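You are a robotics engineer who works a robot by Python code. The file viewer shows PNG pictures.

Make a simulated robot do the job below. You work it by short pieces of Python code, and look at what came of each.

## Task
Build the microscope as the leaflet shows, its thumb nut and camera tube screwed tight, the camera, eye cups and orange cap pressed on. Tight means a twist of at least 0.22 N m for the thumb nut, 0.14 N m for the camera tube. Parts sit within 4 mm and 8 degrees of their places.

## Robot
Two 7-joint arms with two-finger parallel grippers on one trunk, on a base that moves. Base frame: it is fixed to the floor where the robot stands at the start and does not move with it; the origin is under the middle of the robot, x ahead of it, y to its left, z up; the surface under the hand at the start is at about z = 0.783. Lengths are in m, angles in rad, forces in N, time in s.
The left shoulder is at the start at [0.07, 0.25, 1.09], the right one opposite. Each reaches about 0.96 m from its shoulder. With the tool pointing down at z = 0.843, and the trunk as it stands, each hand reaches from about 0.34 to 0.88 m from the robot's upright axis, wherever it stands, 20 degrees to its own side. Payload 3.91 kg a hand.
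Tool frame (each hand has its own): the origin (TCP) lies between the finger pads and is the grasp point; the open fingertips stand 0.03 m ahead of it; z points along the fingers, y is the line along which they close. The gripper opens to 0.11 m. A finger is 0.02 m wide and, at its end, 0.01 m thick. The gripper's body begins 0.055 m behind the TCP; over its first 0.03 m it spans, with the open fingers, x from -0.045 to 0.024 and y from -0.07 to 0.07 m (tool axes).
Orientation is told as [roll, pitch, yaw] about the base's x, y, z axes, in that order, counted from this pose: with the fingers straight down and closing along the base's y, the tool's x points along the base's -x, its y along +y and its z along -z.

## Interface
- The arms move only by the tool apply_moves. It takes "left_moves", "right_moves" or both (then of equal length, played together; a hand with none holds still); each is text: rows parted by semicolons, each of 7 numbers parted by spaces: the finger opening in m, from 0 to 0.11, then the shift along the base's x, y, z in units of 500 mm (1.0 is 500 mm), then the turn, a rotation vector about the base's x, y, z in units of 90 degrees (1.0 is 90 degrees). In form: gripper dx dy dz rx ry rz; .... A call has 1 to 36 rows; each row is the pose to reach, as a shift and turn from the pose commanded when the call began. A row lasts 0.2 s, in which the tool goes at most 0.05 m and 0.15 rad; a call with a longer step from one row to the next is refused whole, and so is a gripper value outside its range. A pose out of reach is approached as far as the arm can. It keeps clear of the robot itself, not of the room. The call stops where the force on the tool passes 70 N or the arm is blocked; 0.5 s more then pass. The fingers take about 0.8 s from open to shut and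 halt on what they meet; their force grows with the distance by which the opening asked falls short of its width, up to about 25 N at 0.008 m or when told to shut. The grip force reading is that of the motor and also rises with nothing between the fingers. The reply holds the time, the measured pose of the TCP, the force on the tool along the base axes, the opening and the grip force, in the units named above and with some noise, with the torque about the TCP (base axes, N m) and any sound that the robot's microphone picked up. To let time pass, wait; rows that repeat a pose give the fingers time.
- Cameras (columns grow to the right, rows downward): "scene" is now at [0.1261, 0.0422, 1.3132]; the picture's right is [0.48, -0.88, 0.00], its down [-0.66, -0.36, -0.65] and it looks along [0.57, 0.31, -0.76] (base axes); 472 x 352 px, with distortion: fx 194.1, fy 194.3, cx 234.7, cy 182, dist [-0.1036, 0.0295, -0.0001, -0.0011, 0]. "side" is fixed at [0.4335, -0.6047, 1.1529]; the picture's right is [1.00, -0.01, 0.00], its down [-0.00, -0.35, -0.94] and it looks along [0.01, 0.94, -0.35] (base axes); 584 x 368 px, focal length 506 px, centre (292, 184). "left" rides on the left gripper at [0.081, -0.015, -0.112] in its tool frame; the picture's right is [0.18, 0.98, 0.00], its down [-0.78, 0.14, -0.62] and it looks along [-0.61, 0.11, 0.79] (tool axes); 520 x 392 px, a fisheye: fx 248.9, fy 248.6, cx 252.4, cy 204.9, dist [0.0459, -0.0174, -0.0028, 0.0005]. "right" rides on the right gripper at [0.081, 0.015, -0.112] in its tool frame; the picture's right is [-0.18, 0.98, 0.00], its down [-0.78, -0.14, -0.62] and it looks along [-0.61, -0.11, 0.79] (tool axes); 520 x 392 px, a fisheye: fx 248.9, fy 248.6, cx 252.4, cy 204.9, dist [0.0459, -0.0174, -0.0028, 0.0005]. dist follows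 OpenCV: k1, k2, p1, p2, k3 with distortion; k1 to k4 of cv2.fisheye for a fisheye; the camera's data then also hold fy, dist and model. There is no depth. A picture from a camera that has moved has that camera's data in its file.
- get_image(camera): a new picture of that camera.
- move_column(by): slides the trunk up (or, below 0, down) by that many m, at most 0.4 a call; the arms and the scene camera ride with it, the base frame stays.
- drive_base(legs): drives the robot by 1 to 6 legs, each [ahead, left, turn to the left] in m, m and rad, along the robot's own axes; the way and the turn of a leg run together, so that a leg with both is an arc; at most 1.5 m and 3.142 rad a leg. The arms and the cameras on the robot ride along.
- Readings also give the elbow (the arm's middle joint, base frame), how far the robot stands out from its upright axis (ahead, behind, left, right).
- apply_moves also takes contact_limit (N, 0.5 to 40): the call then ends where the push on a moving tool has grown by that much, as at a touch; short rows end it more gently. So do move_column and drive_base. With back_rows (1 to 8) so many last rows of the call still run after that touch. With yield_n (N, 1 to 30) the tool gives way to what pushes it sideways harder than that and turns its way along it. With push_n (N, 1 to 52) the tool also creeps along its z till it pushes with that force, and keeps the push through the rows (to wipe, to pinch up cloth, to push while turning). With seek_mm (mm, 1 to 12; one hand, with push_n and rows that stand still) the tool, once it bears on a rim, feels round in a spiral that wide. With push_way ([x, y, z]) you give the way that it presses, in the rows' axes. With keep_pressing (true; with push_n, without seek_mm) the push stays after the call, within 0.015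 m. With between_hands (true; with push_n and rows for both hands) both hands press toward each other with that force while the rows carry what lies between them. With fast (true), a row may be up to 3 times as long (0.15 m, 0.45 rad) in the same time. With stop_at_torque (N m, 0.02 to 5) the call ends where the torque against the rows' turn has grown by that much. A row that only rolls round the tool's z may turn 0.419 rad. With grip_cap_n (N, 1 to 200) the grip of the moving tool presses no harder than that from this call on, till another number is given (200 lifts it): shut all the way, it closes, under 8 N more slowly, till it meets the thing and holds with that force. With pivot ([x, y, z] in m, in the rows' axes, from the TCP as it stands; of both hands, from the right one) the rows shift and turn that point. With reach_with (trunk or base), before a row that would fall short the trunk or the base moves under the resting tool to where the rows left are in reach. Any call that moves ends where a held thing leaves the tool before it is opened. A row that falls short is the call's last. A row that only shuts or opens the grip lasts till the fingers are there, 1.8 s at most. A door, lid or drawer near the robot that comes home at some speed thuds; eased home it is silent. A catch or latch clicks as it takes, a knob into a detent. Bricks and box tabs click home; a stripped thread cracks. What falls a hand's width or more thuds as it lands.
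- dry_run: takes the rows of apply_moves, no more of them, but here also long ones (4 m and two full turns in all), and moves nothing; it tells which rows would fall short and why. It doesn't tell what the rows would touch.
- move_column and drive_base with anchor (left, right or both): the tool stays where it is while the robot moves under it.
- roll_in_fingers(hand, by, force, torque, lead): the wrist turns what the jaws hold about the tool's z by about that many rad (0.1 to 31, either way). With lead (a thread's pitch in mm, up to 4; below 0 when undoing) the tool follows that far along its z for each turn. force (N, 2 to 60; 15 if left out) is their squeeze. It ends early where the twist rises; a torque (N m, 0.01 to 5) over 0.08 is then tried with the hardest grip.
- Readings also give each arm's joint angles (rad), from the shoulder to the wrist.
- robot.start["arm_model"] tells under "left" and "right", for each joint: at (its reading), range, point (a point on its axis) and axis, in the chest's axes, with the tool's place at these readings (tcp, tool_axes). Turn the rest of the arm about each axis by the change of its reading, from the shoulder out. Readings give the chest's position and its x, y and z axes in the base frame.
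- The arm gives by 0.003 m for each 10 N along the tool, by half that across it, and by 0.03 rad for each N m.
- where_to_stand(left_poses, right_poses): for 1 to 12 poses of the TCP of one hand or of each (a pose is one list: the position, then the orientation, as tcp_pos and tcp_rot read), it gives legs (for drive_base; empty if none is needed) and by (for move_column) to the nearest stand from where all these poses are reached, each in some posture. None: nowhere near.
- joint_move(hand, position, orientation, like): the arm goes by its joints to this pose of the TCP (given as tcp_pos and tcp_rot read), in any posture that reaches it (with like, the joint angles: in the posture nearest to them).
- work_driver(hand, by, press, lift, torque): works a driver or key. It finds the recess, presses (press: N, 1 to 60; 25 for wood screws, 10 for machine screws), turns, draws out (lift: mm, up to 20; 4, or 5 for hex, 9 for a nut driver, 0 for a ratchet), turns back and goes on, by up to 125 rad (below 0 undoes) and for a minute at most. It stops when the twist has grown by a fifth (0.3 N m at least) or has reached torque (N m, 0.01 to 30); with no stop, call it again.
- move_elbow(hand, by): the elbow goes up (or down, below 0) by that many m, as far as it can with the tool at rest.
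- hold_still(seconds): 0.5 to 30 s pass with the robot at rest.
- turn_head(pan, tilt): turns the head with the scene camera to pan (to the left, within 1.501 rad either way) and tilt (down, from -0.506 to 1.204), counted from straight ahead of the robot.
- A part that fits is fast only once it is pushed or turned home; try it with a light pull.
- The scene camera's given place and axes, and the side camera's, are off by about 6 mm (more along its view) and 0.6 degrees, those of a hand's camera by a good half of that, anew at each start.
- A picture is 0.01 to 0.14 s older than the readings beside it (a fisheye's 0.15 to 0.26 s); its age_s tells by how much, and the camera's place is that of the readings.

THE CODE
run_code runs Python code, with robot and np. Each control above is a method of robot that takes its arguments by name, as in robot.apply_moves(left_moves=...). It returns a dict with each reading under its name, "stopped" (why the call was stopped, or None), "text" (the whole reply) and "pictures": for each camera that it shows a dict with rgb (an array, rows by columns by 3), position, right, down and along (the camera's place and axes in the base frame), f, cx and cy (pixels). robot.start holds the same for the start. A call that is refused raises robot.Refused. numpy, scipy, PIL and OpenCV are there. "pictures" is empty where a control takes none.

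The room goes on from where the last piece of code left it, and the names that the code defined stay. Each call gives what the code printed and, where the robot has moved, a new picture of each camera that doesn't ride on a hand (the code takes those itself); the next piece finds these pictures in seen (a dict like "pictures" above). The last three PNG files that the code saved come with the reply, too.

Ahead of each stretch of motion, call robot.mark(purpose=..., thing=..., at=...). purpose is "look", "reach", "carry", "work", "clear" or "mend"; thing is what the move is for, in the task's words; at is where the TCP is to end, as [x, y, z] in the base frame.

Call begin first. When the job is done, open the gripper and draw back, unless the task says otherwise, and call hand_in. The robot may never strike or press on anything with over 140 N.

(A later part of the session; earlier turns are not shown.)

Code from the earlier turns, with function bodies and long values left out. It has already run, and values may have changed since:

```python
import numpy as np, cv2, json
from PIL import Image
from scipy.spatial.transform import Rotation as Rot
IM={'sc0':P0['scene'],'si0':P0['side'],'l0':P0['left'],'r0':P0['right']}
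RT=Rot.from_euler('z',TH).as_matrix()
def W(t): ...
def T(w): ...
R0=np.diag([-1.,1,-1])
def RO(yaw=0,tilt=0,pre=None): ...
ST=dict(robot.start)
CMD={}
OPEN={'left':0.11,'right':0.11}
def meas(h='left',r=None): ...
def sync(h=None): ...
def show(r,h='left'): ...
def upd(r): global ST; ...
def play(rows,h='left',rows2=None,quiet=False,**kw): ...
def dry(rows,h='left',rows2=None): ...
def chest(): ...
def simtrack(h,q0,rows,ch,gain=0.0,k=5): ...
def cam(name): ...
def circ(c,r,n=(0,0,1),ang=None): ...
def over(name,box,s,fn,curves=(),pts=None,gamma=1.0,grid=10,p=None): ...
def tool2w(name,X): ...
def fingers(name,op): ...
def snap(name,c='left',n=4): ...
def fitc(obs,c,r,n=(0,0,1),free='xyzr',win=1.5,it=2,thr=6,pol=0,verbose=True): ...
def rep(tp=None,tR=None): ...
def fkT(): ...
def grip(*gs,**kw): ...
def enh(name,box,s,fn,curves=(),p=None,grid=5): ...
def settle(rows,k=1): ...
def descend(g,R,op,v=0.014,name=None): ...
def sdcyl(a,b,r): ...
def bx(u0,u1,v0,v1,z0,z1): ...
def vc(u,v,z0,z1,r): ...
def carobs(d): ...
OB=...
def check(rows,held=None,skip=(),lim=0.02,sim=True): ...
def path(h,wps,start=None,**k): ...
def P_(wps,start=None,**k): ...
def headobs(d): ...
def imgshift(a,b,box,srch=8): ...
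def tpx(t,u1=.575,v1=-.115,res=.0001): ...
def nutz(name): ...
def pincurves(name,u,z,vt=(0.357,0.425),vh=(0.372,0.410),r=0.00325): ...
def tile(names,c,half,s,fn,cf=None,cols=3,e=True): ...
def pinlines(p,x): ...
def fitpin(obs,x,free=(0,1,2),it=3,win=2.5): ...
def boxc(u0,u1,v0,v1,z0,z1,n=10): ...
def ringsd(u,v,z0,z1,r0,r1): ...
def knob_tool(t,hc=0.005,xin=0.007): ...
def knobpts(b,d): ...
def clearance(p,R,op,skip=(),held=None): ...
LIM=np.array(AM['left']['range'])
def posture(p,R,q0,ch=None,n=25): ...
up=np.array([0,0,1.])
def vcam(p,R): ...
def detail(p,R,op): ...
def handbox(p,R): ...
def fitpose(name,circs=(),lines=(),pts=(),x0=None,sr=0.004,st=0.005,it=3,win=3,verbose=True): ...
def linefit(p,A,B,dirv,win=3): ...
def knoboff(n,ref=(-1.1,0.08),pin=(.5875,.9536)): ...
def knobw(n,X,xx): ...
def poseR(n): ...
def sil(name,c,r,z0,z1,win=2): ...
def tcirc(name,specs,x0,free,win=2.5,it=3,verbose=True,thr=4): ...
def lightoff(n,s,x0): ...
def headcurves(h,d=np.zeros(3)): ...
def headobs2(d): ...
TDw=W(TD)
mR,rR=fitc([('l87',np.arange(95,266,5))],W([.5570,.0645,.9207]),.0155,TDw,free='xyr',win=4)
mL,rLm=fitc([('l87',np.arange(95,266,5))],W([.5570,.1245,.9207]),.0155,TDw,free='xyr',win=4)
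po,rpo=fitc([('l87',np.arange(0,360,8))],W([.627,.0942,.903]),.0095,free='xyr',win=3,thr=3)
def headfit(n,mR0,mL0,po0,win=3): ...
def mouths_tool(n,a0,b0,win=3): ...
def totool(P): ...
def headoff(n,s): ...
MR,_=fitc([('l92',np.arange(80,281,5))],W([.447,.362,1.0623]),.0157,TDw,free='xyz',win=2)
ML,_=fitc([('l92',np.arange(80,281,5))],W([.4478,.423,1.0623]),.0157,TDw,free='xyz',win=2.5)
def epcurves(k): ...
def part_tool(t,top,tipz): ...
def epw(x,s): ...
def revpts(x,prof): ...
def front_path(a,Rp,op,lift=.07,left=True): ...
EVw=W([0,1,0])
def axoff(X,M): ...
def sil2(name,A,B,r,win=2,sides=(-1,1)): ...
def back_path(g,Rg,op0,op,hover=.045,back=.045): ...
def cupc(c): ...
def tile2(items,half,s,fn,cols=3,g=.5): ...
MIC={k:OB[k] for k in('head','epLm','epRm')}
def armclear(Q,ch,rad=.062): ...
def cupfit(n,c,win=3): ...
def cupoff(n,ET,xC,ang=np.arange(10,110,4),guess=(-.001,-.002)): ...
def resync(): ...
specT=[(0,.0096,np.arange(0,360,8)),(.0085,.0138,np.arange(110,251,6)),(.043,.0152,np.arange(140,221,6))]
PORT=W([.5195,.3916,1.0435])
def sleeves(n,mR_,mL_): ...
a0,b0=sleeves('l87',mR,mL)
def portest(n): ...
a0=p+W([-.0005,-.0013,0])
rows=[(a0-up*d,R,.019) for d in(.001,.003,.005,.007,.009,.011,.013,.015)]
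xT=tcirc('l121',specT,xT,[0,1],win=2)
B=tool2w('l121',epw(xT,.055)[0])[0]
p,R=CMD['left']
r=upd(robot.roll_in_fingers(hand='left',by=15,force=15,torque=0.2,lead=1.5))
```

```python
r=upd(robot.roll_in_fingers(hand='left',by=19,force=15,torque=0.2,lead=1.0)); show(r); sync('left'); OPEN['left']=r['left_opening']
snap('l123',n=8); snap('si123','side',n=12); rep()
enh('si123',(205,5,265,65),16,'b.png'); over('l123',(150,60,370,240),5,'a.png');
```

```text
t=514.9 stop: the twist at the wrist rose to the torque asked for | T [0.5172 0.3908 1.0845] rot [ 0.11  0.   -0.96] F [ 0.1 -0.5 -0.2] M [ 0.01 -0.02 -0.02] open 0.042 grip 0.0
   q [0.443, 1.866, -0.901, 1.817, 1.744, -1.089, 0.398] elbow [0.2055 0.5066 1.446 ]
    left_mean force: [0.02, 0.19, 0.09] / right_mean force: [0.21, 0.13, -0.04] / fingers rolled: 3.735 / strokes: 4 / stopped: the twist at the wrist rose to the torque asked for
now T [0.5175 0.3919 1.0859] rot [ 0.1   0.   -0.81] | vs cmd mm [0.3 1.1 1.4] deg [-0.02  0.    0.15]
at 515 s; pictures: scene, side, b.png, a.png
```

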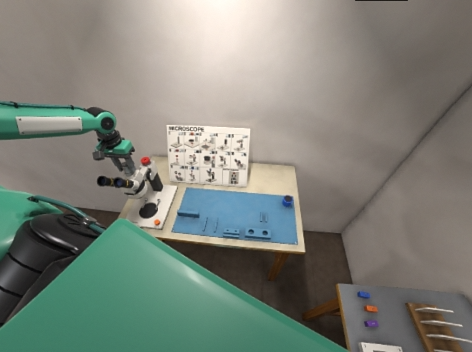

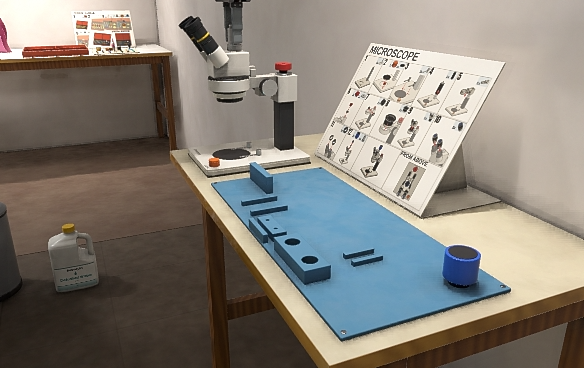

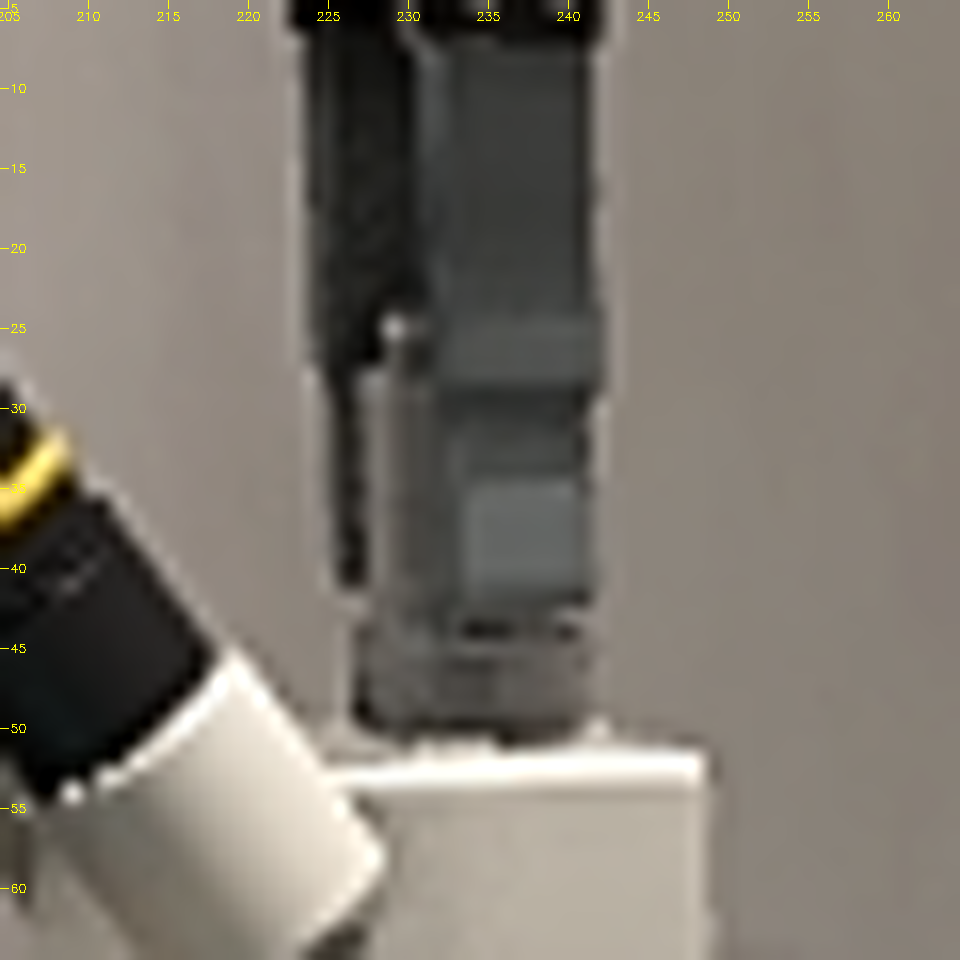

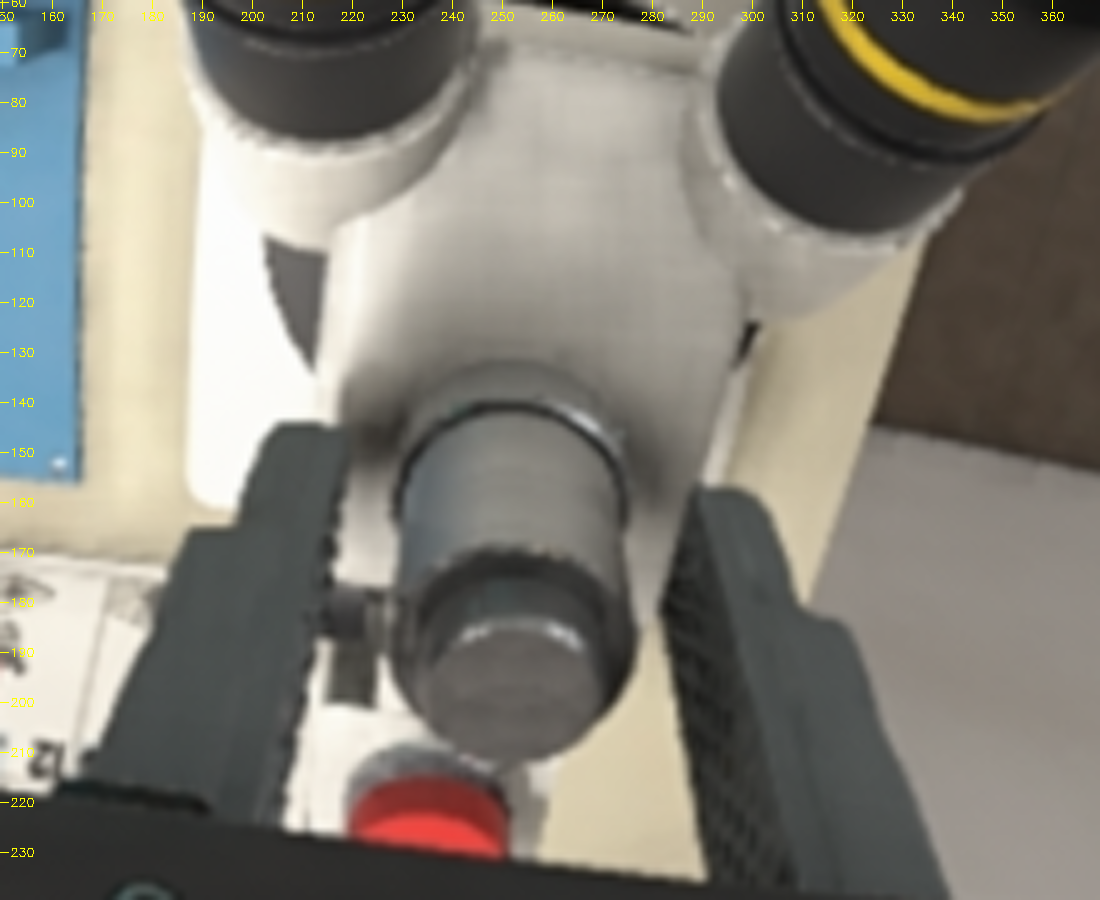

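```python
TT,_=fitc([('l123',None),('l122',None)],W([.5185,.3915,1.090]),.0096,free='xyz',win=3,thr=3)
OB['tubem']=[vc(.5185,.3915,1.033,1.082,.0155),vc(.5185,.3915,1.08,1.091,.0096)]
CM=W([.6165,-.268,.8317])
cs=[circ(CM,.0187),circ(CM,.0225),circ(CM-up*.0405,.0225),circ(CM-up*.0467,.016)]
tile2([(n,CM-up*.02,cs) for n in('l64','l66','si123','l72b','l73','l55')],42,6,'a.png',g=.8)
RK=RO(0); gK=CM*[1,1,0]+up*.8335
p0,R0c=CMD['left']
wps=[(p0+up*.06,R0c,.046),(W([.57,.18,1.13]),RK,.06),(gK+up*.14+W([0,.04,0]),RK,.062),(gK+up*.045,RK,.062)]
rows=settle(P_(wps,blend=[.02,.15,.08],slow0=(.02,.013)))
Q=check(rows+P_([(gK,RK,.058)],start=rows[-1]),lim=.03); print(Q[::4].round(2),armclear(Q,chest())); d=dry(rows+[(gK,RK,.058)])
```

```text
fit [0.5187 0.3914 1.092 ] r 0.0096 n [41, 38] med 0.46
30 rows; near: {'fing-head': (16.7, 0), 'fing-tubem': (5.0, 0), 'arm-cupRm': (28.4, 12), 'fing-cam': (5.9, 29), 'fing-table': (18.0, 29)}
  q end [ 0.97  0.05 -1.11  0.63  0.9  -1.31  0.93] min margin [1.58 0.45 1.45 0.6  1.08 0.18 1.9 ]
[[ 0.44  1.86 -0.89  1.8   1.75 -1.11  0.39]
 [ 0.44  1.8  -0.68  1.86  1.71 -1.3   0.54]
 [ 0.64  1.21 -0.55  1.87  1.33 -1.77  0.88]
 [ 0.84  0.82 -0.79  1.72  1.12 -1.81  1.05]
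 [ 0.96  0.46 -0.98  1.38  0.98 -1.71  1.11]
 [ 0.99  0.16 -1.08  0.89  0.9  -1.48  1.02]
 [ 0.99  0.11 -1.1   0.79  0.9  -1.42  0.99]
 [ 0.97  0.06 -1.11  0.65  0.89 -1.32  0.94]] (0.021, 'cups', 12)
26 rows: every row is in reach
at 515 s; pictures: scene, side, a.png
```

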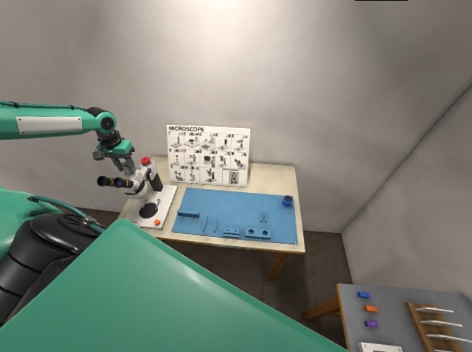

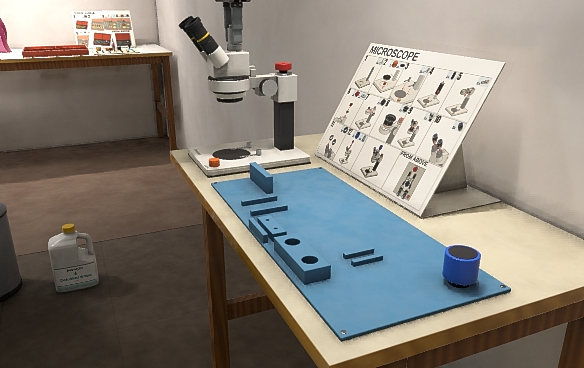

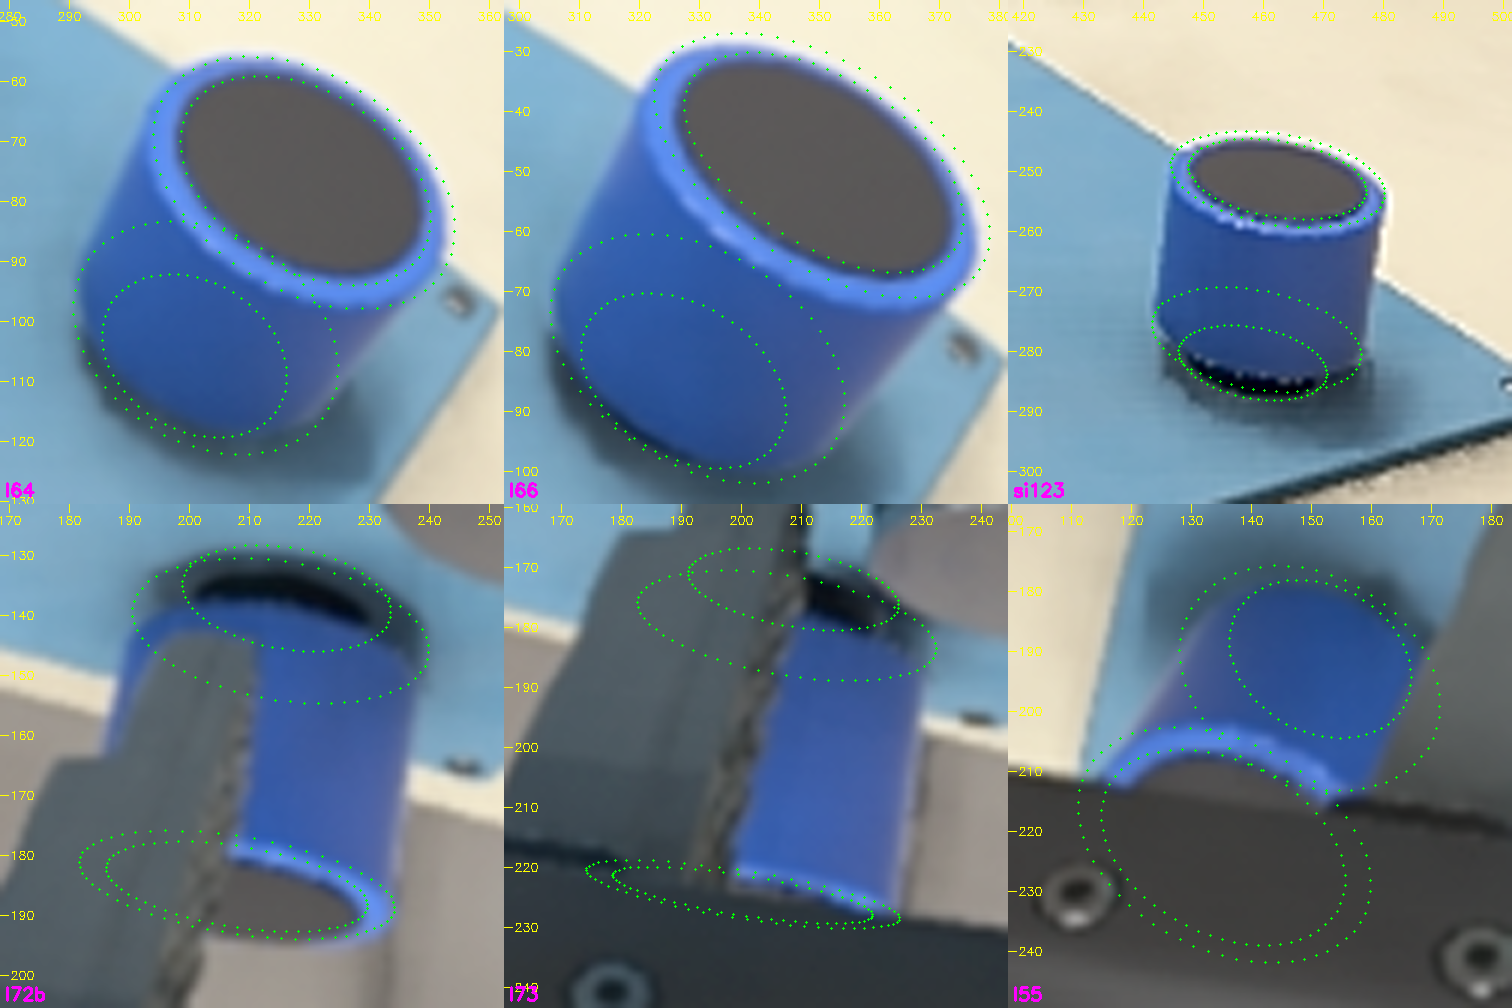

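```python
MIC['top']=OB['tubem']
res=[]
for um in(.50,.57,.66):
  for zm in(1.08,1.15,1.22):
    for tm in(-20,0,20):
      for ym in(-40,0,40):
        wps=[(p0+up*.06,R0c,.046),(W([um,.12,zm]),RO(ym,tm),.06),(gK+up*.14+W([0,.04,0]),RK,.062),(gK+up*.045,RK,.062)]
        rows=P_(wps,blend=[.02,.15,.08],slow0=(.02,.013))
        Q=simtrack('left',ST['left_joint angles'],rows,chest(),.012)
        res.append((armclear(Q,chest())[0],round(np.minimum(Q-LIM[:,0],LIM[:,1]-Q).min(),2),um,zm,tm,ym,len(rows)))
for r_ in sorted(res,reverse=True)[:25]: print(r_)
```

```text
(0.121, np.float64(0.0), 0.57, 1.22, -20, -40, 25)
(0.115, np.float64(0.0), 0.66, 1.22, -20, -40, 25)
(0.109, np.float64(0.0), 0.66, 1.22, -20, 0, 25)
(0.107, np.float64(0.0), 0.5, 1.22, -20, -40, 25)
(0.09, np.float64(0.0), 0.57, 1.22, -20, 0, 25)
(0.087, np.float64(0.0), 0.66, 1.15, -20, -40, 24)
(0.078, np.float64(0.0), 0.57, 1.15, -20, -40, 24)
(0.073, np.float64(0.0), 0.66, 1.22, -20, 40, 25)
(0.073, np.float64(0.0), 0.66, 1.15, -20, 0, 24)
(0.07, np.float64(0.0), 0.5, 1.22, -20, 0, 25)
(0.065, np.float64(0.03), 0.66, 1.22, 0, -40, 25)
(0.064, np.float64(0.02), 0.66, 1.22, 0, 0, 25)
(0.063, np.float64(0.01), 0.66, 1.22, 0, 40, 25)
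(0.063, np.float64(0.0), 0.5, 1.15, -20, -40, 24)
(0.055, np.float64(0.0), 0.66, 1.08, -20, -40, 24)
(0.054, np.float64(0.01), 0.66, 1.22, 20, 40, 25)
(0.053, np.float64(0.0), 0.5, 1.22, 20, 40, 25)
(0.052, np.float64(0.0), 0.57, 1.22, 20, 40, 25)
(0.052, np.float64(0.0), 0.57, 1.15, -20, 0, 24)
(0.05, np.float64(0.04), 0.57, 1.22, -20, 40, 25)
(0.049, np.float64(0.02), 0.57, 1.22, 0, 40, 25)
(0.048, np.float64(0.03), 0.57, 1.22, 0, 0, 25)
(0.048, np.float64(0.03), 0.57, 1.22, 0, -40, 25)
(0.047, np.float64(0.07), 0.66, 1.15, -20, 40, 24)
(0.042, np.float64(0.14), 0.66, 1.15, 0, -40, 24)
at 515 s; pictures: none, as the robot has not moved
```

```python
robot.mark(purpose="clear",thing="camera tube",at=[float(k) for k in p0+up*.06])
play(P_([(p0+up*.06,RO(0),.05)],v=.025,slow=None,slow0=(.02,.013)))
ez=ST['left_elbow'][2]; print('elbow z',ez,'chest',chest())
r=upd(robot.move_elbow(hand='left',by=float(round(chest()[2]-.004-ez,3)))); show(r); resync()
wps=[(W([.57,.18,1.13]),RK,.06),(gK+up*.14+W([0,.04,0]),RK,.062),(gK+up*.045,RK,.062)]
rows=settle(P_(wps,blend=[.15,.08]))
Q=check(rows+P_([(gK,RK,.058)],start=rows[-1]),lim=.03); print(Q[::4].round(2),armclear(Q,chest())); d=dry(rows+[(gK,RK,.058)])
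snap('l124',n=6); Image.fromarray(cv2.resize(IM['l124']['rgb'],None,fx=2,fy=2,interpolation=cv2.INTER_CUBIC)).save('a.png')
```

```text
t=516.4 stop: None | T [0.5194 0.3892 1.1457] rot [0.17 0.17 0.08] F [ 1.  -1.1 -0.1] M [-0.05  0.    0.  ] open 0.0503 grip 0.1
   q [0.483, 1.929, -0.822, 1.829, 1.813, -1.203, 0.391] elbow [0.1867 0.5027 1.4673]
    left joints allow a turn about the tool's z of: [3.316, -3.316]
   err mm [ 2.1 -1.7  1.2] deg [0.17 0.17 0.08]
elbow z 1.4673 chest [-0.0434 -0.0914  1.3477]
t=518.8 stop: None | T [0.519  0.3896 1.1456] rot [-0.17  0.   -0.04] F [ 0.1 -0.1  0.4] M [-0.01 -0.01  0.03] open 0.0503 grip 0.2
   q [1.576, 1.799, -1.6, 1.829, 1.564, -1.545, 0.431] elbow [0.1685 0.531  1.3474]
27 rows; near: {'fing-tubem': (21.3, 1), 'fing-cam': (5.9, 26), 'fing-table': (18.0, 26)}
  q end [ 1.14  0.08 -1.69  0.63  1.43 -1.14  1.01] min margin [1.4  0.48 0.87 0.6  1.3  0.47 1.76]
[[ 1.57  1.77 -1.61  1.83  1.57 -1.53  0.46]
 [ 1.55  1.47 -1.63  1.89  1.55 -1.5   0.82]
 [ 1.48  1.08 -1.66  1.79  1.5  -1.42  1.11]
 [ 1.4   0.67 -1.68  1.5   1.46 -1.35  1.24]
 [ 1.28  0.25 -1.69  0.98  1.44 -1.25  1.16]
 [ 1.21  0.15 -1.7   0.79  1.43 -1.2   1.09]
 [ 1.16  0.1  -1.7   0.68  1.43 -1.15  1.04]] (0.149, 'cups', 10)
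23 rows: every row is in reach
at 519 s; pictures: scene, side, a.png
```

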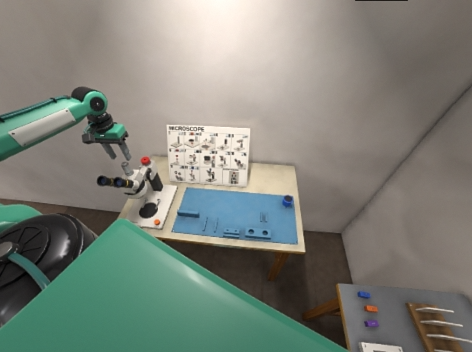

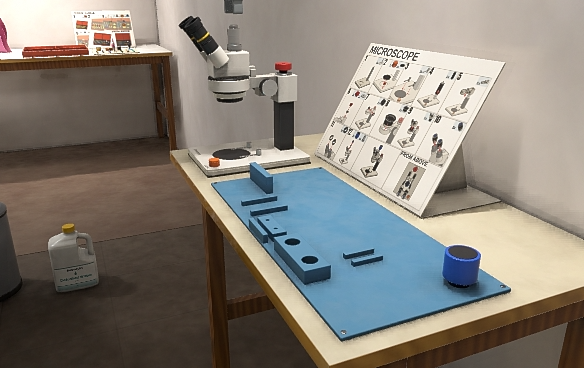

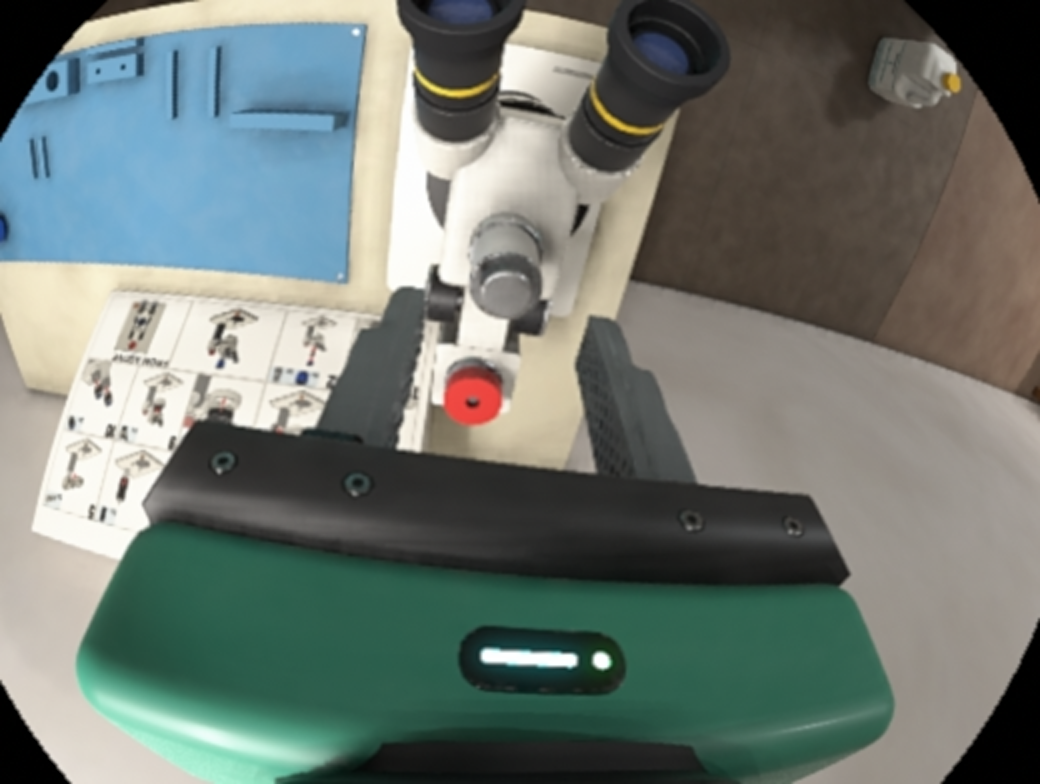

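```python
robot.mark(purpose="reach",thing="camera",at=[float(k) for k in gK])
play(rows); rep(); snap('l125',n=6)
cK,rK=fitc([('l125',None)],CM,.0187,free='xyr',win=4)
over('l125',(170,70,350,230),5,'a.png',[circ(cK,rK),circ(cK,.022),circ(cK-up*.0367,.022)]+fingers('l125',ST['left_opening']));
```

```text
t=523.9 stop: None | T [ 0.6172 -0.2693  0.8785] rot [ 0.17 -0.23 -0.27] F [-0.2  0.1  0.2] M [0.01 0.02 0.  ] open 0.0608 grip 0.0
   q [1.215, 0.164, -1.696, 0.833, 1.417, -1.199, 1.115] elbow [0.4444 0.0347 1.2102]
    left joints allow a turn about the tool's z of: [4.014, -1.92]
   err mm [ 0.7 -1.3 -0. ] deg [ 0.17 -0.23 -0.27]
now T [ 0.6162 -0.2693  0.8787] rot [ 0.21 -0.18 -0.24] | vs cmd mm [-0.3 -1.3  0.2] deg [ 0.21 -0.18 -0.24]
fit [ 0.6163 -0.2679  0.8317] r 0.0187 n [45] med 0.09
at 524 s; pictures: scene, side, a.png
```

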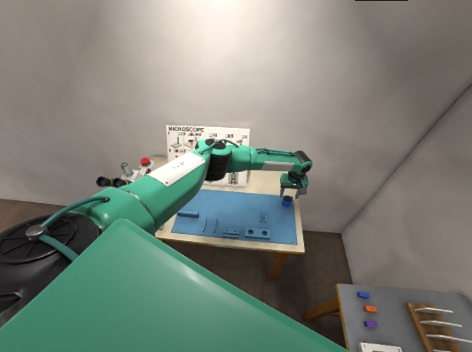

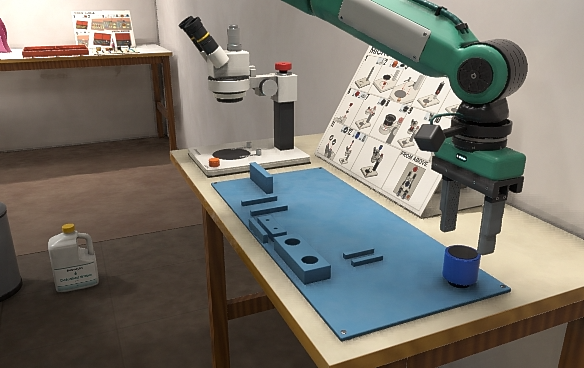

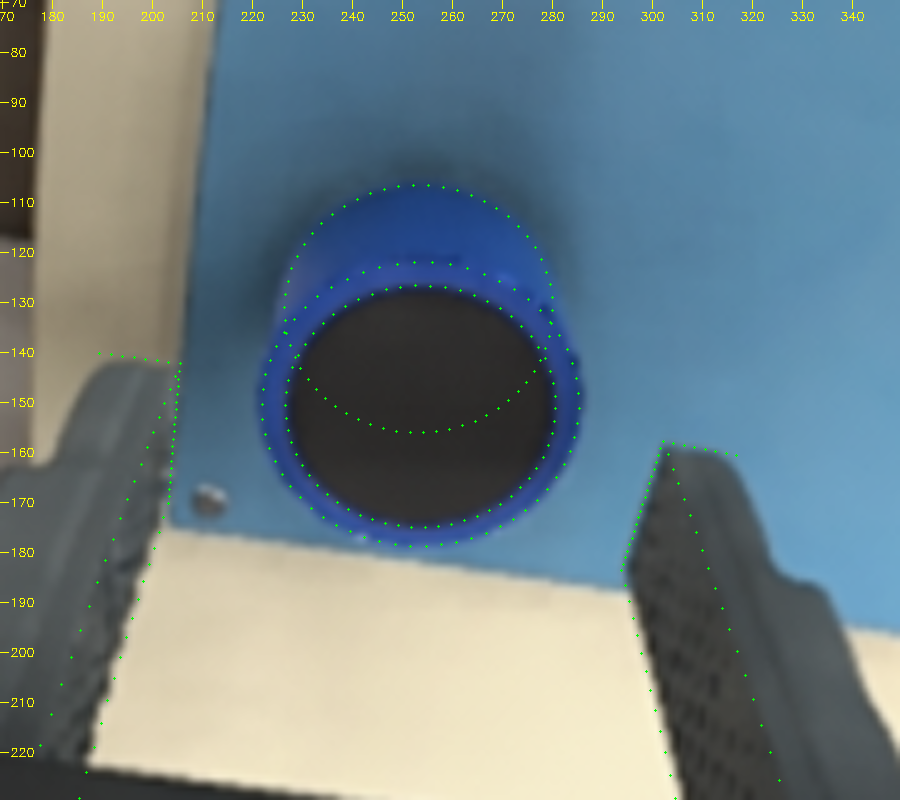

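```python
pn,_=IM['l125']['tcp']; g=cK*[1,1,0]+up*.8335+0.5*(CMD['left'][0]-pn)*[1,1,0]
descend(g,RK,.057,v=.016,name='l126')
specK=[(0,.0187,np.arange(0,360,6)),(.0367,.0224,np.arange(130,231,5))]
xK=tcirc('l126',specK,[0,0,.002,0,0],[0,1,2],win=3)
if abs(xK[1])<.002 and abs(xK[0])<.003:
    grip(.050,.035); snap('l127',n=8); rep()
    xK=tcirc('l127',specK,[xK[0],0,xK[2],0,0],[0,1,2],win=2.5); print('by height',IM['l127']['tcp'][0][2]-.8317,meas()[0][2]-.8317)
    over('l127',(170,90,350,230),5,'a.png',[tool2w('l127',circ(epw(xK,s)[0],r)) for s,r,_ in specK])
    HKm=revpts(xK,[(0,.0225),(.02,.0225),(.0367,.0225),(.0467,.014)]); OB.pop('cam',None)
    TT,_=fitc([('l124',None)],TT*[1,1,0]+up*1.0905,.0096,free='xy',win=2.5,thr=3)
    a=TT+up*.007-RK@epw(xK,.0467)[0]
    p0,R0c=CMD['left']
    wps=[(p0+up*.10+W([0,.015,0]),R0c,.035),(W([.57,.20,1.17]),RK,.035),(a+up*.03,RK,.035),(a,RK,.035)]
    rows=settle(P_(wps,blend=[.06,.12,.025],slow0=(.008,.011)))
    Q=check(rows,held=HKm,lim=.04); print(armclear(Q,chest())); d=dry(rows)
```

```text
t=525.6 stop: None | T [ 0.6146 -0.2663  0.833 ] rot [ 0.29  0.06 -0.21] F [-0.6 -0.4 -0.3] M [-0.01 -0.02  0.01] open 0.0578 grip 0.1
   q [1.141, 0.108, -1.684, 0.695, 1.4, -1.147, 1.044] elbow [0.4281 0.0172 1.1793]
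    left joints allow a turn about the tool's z of: [4.014, -1.92]
   err mm [-1.8  1.  -0.5] deg [ 0.29  0.06 -0.21]
now T [ 0.6155 -0.2668  0.8344] rot [ 0.3 -0.1 -0.2] | vs cmd mm [-1.   0.4  0.9] deg [ 0.3 -0.1 -0.2]
l126 [-0.41 -2.5   1.68] tilt deg [0. 0.] [(60, -0.09), (21, 0.3)]
at 526 s; pictures: scene, side
```

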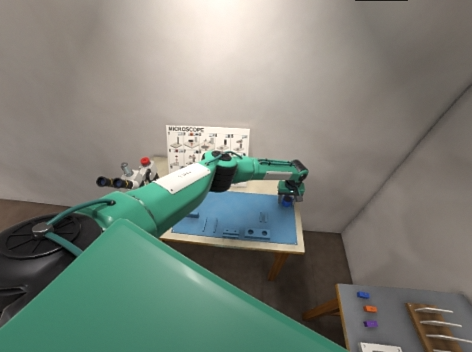

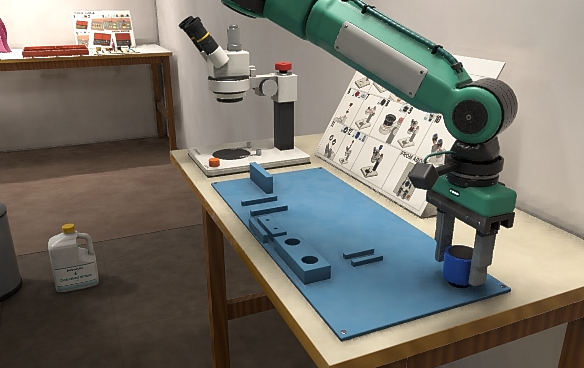

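```python
p,R=CMD['left']; p=p+W([.0002,-.0017,0])
play([(p,R,.051),(p,R,.035)]); snap('l127',n=8); rep()
xK=tcirc('l127',specK,[0,0,.0017,0,0],[0,1,2],win=2.5); print('by height',IM['l127']['tcp'][0][2]-.8317,meas()[0][2]-.8317)
over('l127',(170,90,350,230),5,'a.png',[tool2w('l127',circ(epw(xK,s)[0],r)) for s,r,_ in specK])
HKm=revpts(xK,[(0,.0225),(.02,.0225),(.0367,.0225),(.0467,.014)]); OB.pop('cam',None)
TT,_=fitc([('l124',None)],TT*[1,1,0]+up*1.0905,.0096,free='xy',win=2.5,thr=3)
a=TT+up*.007-RK@epw(xK,.0467)[0]
p0,R0c=CMD['left']
wps=[(p0+up*.10+W([0,.015,0]),R0c,.035),(W([.57,.20,1.17]),RK,.035),(a+up*.03,RK,.035),(a,RK,.035)]
rows=settle(P_(wps,blend=[.06,.12,.025],slow0=(.008,.011)))
Q=check(rows,held=HKm,lim=.04); print(armclear(Q,chest())); d=dry(rows)
```

```text
t=526.2 stop: None | T [ 0.6153 -0.2683  0.8323] rot [ 0.4  -0.06 -0.21] F [-0.6  0.7  0.5] M [ 0.05 -0.03  0.01] open 0.0453 grip 24.6
   q [1.141, 0.099, -1.684, 0.682, 1.4, -1.148, 1.04] elbow [0.4242 0.011  1.1805]
    left joints allow a turn about the tool's z of: [4.014, -1.92]
   err mm [-1.4  0.7 -1.2] deg [ 0.4  -0.06 -0.21]
now T [ 0.6153 -0.2669  0.8324] rot [ 0.42  0.01 -0.19] | vs cmd mm [-1.3  2.  -1.1] deg [ 0.42  0.01 -0.19]
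l127 [-0.71  0.14  1.78] tilt deg [0. 0.] [(60, -0.09), (21, 0.11)]
by height 0.0007036566852931525 0.0006000000000000449
fit [0.5192 0.3913 1.0905] r 0.0096 n [40] med 0.25
25 rows; near: {'fing-table': (19.7, 0), 'held-table': (1.2, 0), 'held-tubem': (7.5, 23), 'fing-tubem': (28.0, 23)}
  q end [ 1.55  1.8  -1.6   1.81  1.57 -1.53  0.42] min margin [1.38 0.5  0.89 0.63 1.28 0.4  1.76]
(0.145, 'cups', 9)
25 rows: every row is in reach
at 526 s; pictures: scene, side, a.png
```

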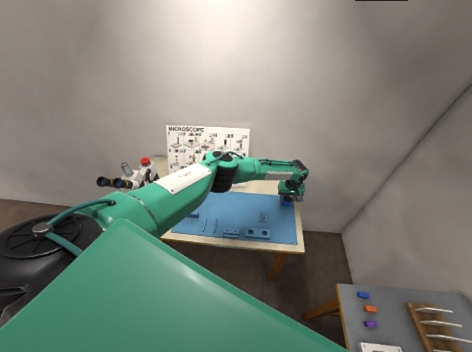

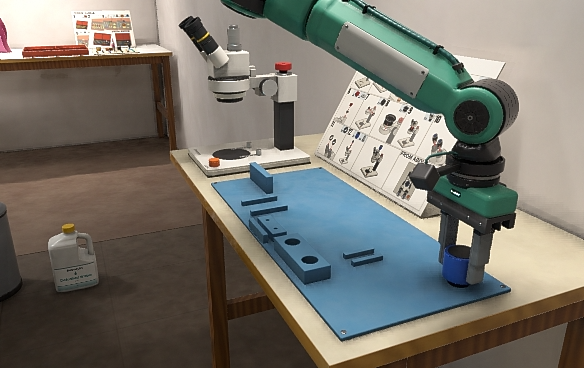

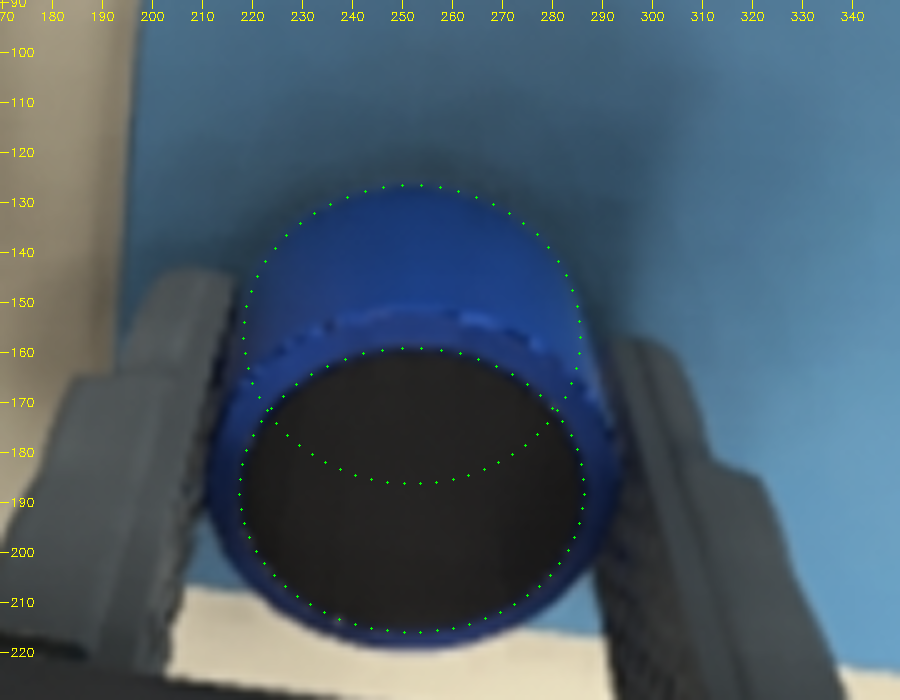

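```python
print(len(rows)); print(T(rows[0][0]), T(rows[-1][0]), rows[-1][2])
print(T(CMD['left'][0]), OPEN)
print(T(a), T(TT), xK, specK)
```

```text
25
[ 0.6167 -0.2682  0.8387] [0.5185 0.3911 1.146 ] 0.035
[ 0.6167 -0.269   0.8335] {'left': 0.035, 'right': 0.11}
[0.5185 0.3911 1.146 ] [0.5192 0.3913 1.0905] [-0.0007  0.0001  0.0018  0.      0.    ] [(0, 0.0187, array([  0,   6,  12,  18,  24,  30,  36,  42,  48,  54,  60,  66,  72,  78,  84,  90,  96, 102, 108, 114, 120, 126, 132, 138, 144, 150, 156, 162, 168, 174,
       180, 186, 192, 198, 204, 210, 216, 222, 228, 234, 240, 246, 252, 258, 264, 270, 276, 282, 288, 294, 300, 306, 312, 318, 324, 330, 336, 342, 348, 354])), (0.0367, 0.0224, array([130, 135, 140, 145, 150, 155, 160, 165, 170, 175, 180, 185, 190, 195, 200, 205, 210, 215, 220, 225, 230]))]
at 526 s; pictures: none, as the robot has not moved
```

```python
robot.mark(purpose="carry",thing="camera",at=[float(v) for v in a])
r=play(rows); rep()
snap('l128',n=6); snap('si124','side',8)
enh('si124',(205,0,265,65),14,'b.png')
Image.fromarray(cv2.resize(IM['l128']['rgb'],None,fx=2,fy=2,interpolation=cv2.INTER_CUBIC)).save('a.png')
xK2=tcirc('l128',specK,xK,[0,1,2])
```

```text
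t=532.0 stop: None | T [0.5183 0.3909 1.1447] rot [ 0.29 -0.06 -0.27] F [ 0.8 -0.1 -0.5] M [ 0.01 -0.01 -0.01] open 0.0453 grip 25.0
   q [1.632, 1.805, -1.653, 1.834, 1.546, -1.553, 0.426] elbow [0.1675 0.5269 1.344 ]
    left joints allow a turn about the tool's z of: [3.316, -2.443]
   err mm [-0.2 -0.2 -1.3] deg [ 0.29 -0.06 -0.27]
now T [0.5179 0.3921 1.1453] rot [ 0.34 -0.02 -0.21] | vs cmd mm [-0.5  1.  -0.7] deg [ 0.34 -0.03 -0.21]
l128 [-0.82  0.02  1.7 ] tilt deg [0. 0.] [(60, -0.1), (21, 0.2)]
at 532 s; pictures: scene, side, b.png, a.png
```

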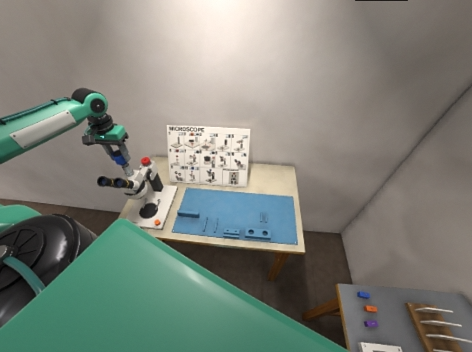

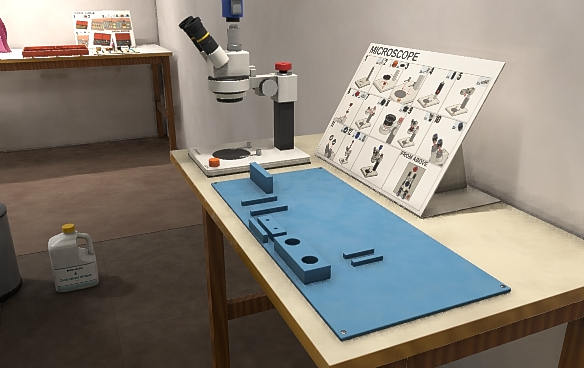

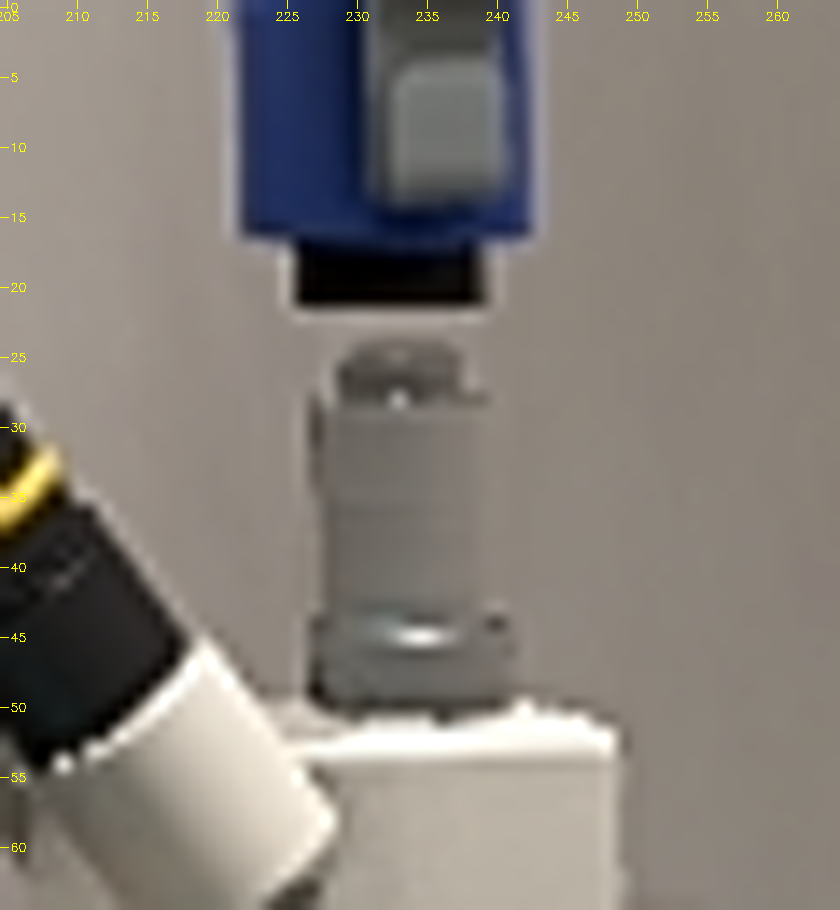

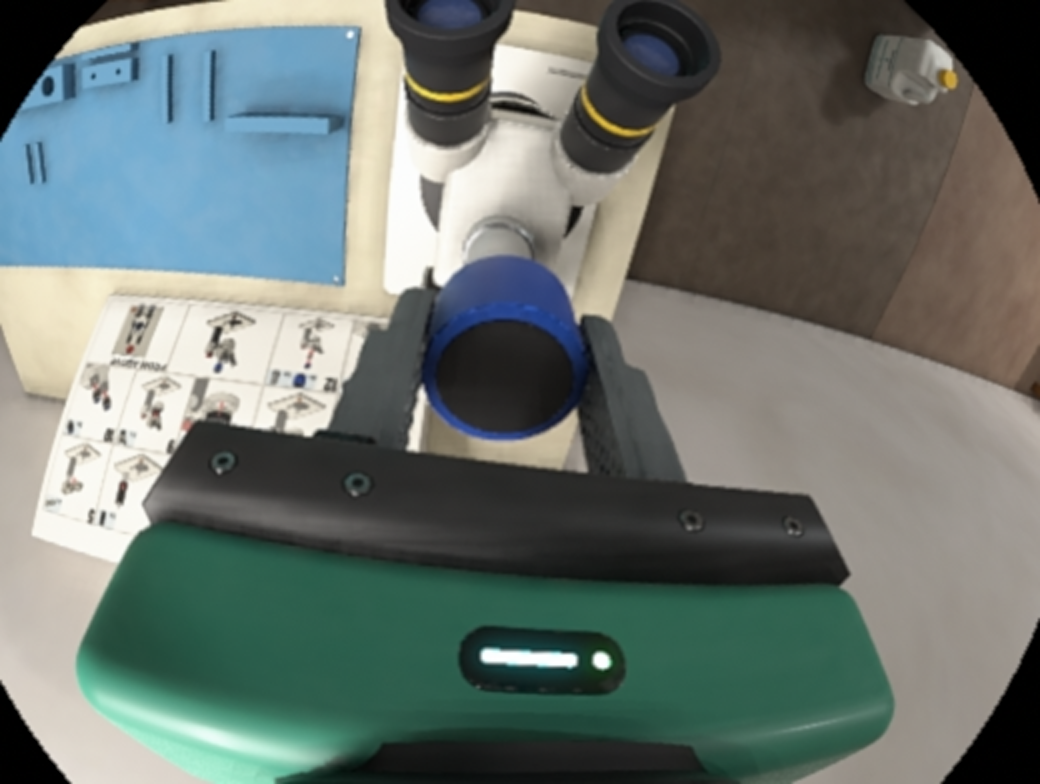

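```python
print('mount',sil('si124',TT,.0145,1.099,1.106))
print('body',sil('si124',TT,.0225,1.112,1.138))
print('spig',sil('si124',TT,.0096,1.083,1.088))
print('tube',sil('si124',TT,.0138,1.066,1.079))
for n in ('l124','l128'):
    p=IM[n]; print(n,T(p['tcp'][0]),np.round(Rot.from_matrix(RT.T@p['tcp'][1]@R0.T).as_euler('xyz',degrees=True),2))
    s=sleeves(n,MR+W([.001,-.0005,0]),ML+W([.001,0,0])); print(T(s[0]),T(s[1]))
print(imgshift('l124','l128',(200,20,330,100)))
A=enh('l124',(215,90,285,160),10,None); B=enh('l128',(215,90,285,160),10,None)
Image.fromarray(np.hstack([A,B])).save('a.png')
```

```text
mount ([np.float64(-1.53), np.float64(-1.49)], 'mid -1.51', 'r 14.52', array([ 0.9543, -0.299 ,  0.    ]))
body ([np.float64(-1.09), np.float64(-1.36)], 'mid -1.23', 'r 22.36', array([ 0.9543, -0.299 ,  0.    ]))
spig ([np.float64(-0.7), np.float64(-0.49)], 'mid -0.59', 'r 9.71', array([ 0.9543, -0.299 ,  0.    ]))
tube ([np.float64(-1.53), np.float64(-2.79)], 'mid -2.16', 'r 13.17', array([ 0.9543, -0.299 ,  0.    ]))
l124 [0.5188 0.3905 1.1455] [-0.13 -0.08  0.19]
[0.4617 0.3601 1.0414] [0.4618 0.4219 1.0415]
l128 [0.5179 0.3921 1.1453] [ 0.34 -0.02 -0.21]
[0.4623 0.36   1.0418] [0.4624 0.4216 1.0419]
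(np.float64(-4.25), np.float64(1.25), 0.88)
at 532 s; pictures: a.png
```

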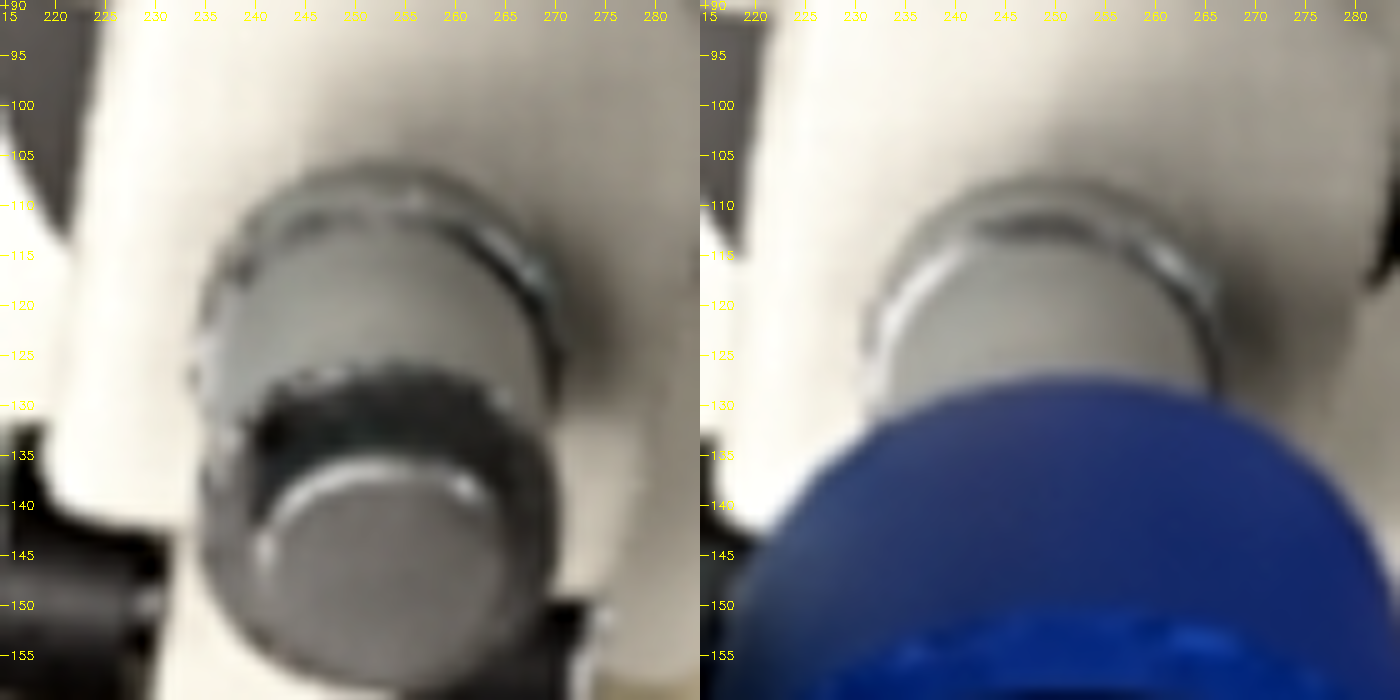

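```python
bot=tool2w('l128',epw(xK2,.0467)[0])[0]; print('bottom',T(bot))
c124,_=fitc([('l124',np.arange(0,360,6))],TT,.0090,free='xyr',win=2)
print(T(c124))
for n in ('l124','l128'):
    fitc([(n,np.arange(100,261,5))],W([.5192,.3913,1.0345]),.0170,free='xyr',win=2.5,thr=8)
print(imgshift('l124','l128',(228,100,275,125)))
print(T(tool2w('l124',[0,0,.055])[0]))
```

```text
bottom [0.5188 0.3924 1.0969]
fit [0.5191 0.3914 1.0905] r 0.0098 n [53] med 0.21
[0.5191 0.3914 1.0905]
fit [0.5194 0.3906 1.0345] r 0.0158 n [32] med 0.13
fit [0.5204 0.3907 1.0345] r 0.0162 n [28] med 0.12
(np.float64(-4.0), np.float64(0.75), 0.62)
[0.5189 0.3904 1.0905]
at 532 s; pictures: none, as the robot has not moved
```

```python
p0,Rk=CMD['left']
g1=p0+W([.0007,-.0008,-.0035]); g2=p0+W([.0007,-.0008,-.0185])
robot.mark(purpose="work",thing="camera",at=[float(v) for v in g2+up*.002])
rows=P_([(g1,Rk,.035),(g2,Rk,.035)],v=.010)
print(len(rows))
r=play(rows,contact_limit=5); print(r['text'][-700:]); rep()
snap('si125','side',6); snap('l129',n=4); enh('si125',(205,0,265,65),14,'b.png')
```

```text
3
t=533.5 stop: stopped in row 3 (left hand): the force on the tool changed by as much as was asked; the commanded pose now lies on the row's line, as far along as the tool got | T [0.5172 0.3918 1.1307] rot [ 0.4  -0.06 -0.27] F [-2.   0.3 -3.5] M [ 0.13 -0.06  0.03] open 0.0453 grip 24.6
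   q [1.609, 1.798, -1.67, 1.833, 1.538, -1.513, 0.431] elbow [0.1736 0.5257 1.346 ]
    left joints allow a turn about the tool's z of: [3.316, -2.443] / heard: snap / stopped in row 3 (left hand): the force on the tool changed by as much as was asked; the commanded pose now lies on the row's line, as far along as the tool got
   err mm [-1.9  1.5  3.2] deg [ 0.4  -0.06 -0.27]
que: [-0.01, 0.04, 0.02]
right_opening: 0.11
right_finger_force: 0.0
right_joint angles: [1.82, 1.257, -1.412, 2.112, -1.295, 1.866, -1.841]
right_elbow: [0.1614, -0.7153, 1.3869]
left joints allow a turn about the tool's z of: [3.316, -2.443]
trunk travel left (down, up): [-0.785, 0.155]
robot x, y, heading: [-0.0487, -0.0943, -0.0]
stands out: [0.498, 0.29, 0.714, 0.699]
chest position: [-0.0428, -0.0907, 1.3488]
chest axes: [[1.0, 0.0, -0.0018], [0.0, 1.0, -0.0007], [0.0018, 0.0007, 1.0]]
head pan, tilt: [0.501, 0.855]
heard: snap
stopped in row 3 (left hand): the force on the tool changed by as much as was asked; the commanded pose now lies on the row's line, as far along as the tool got
now T [0.5188 0.3919 1.1318] rot [ 0.54 -0.07 -0.21] | vs cmd mm [1.5 0.1 1.1] deg [ 0.14 -0.01  0.06]
at 533 s; pictures: scene, side, b.png
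```

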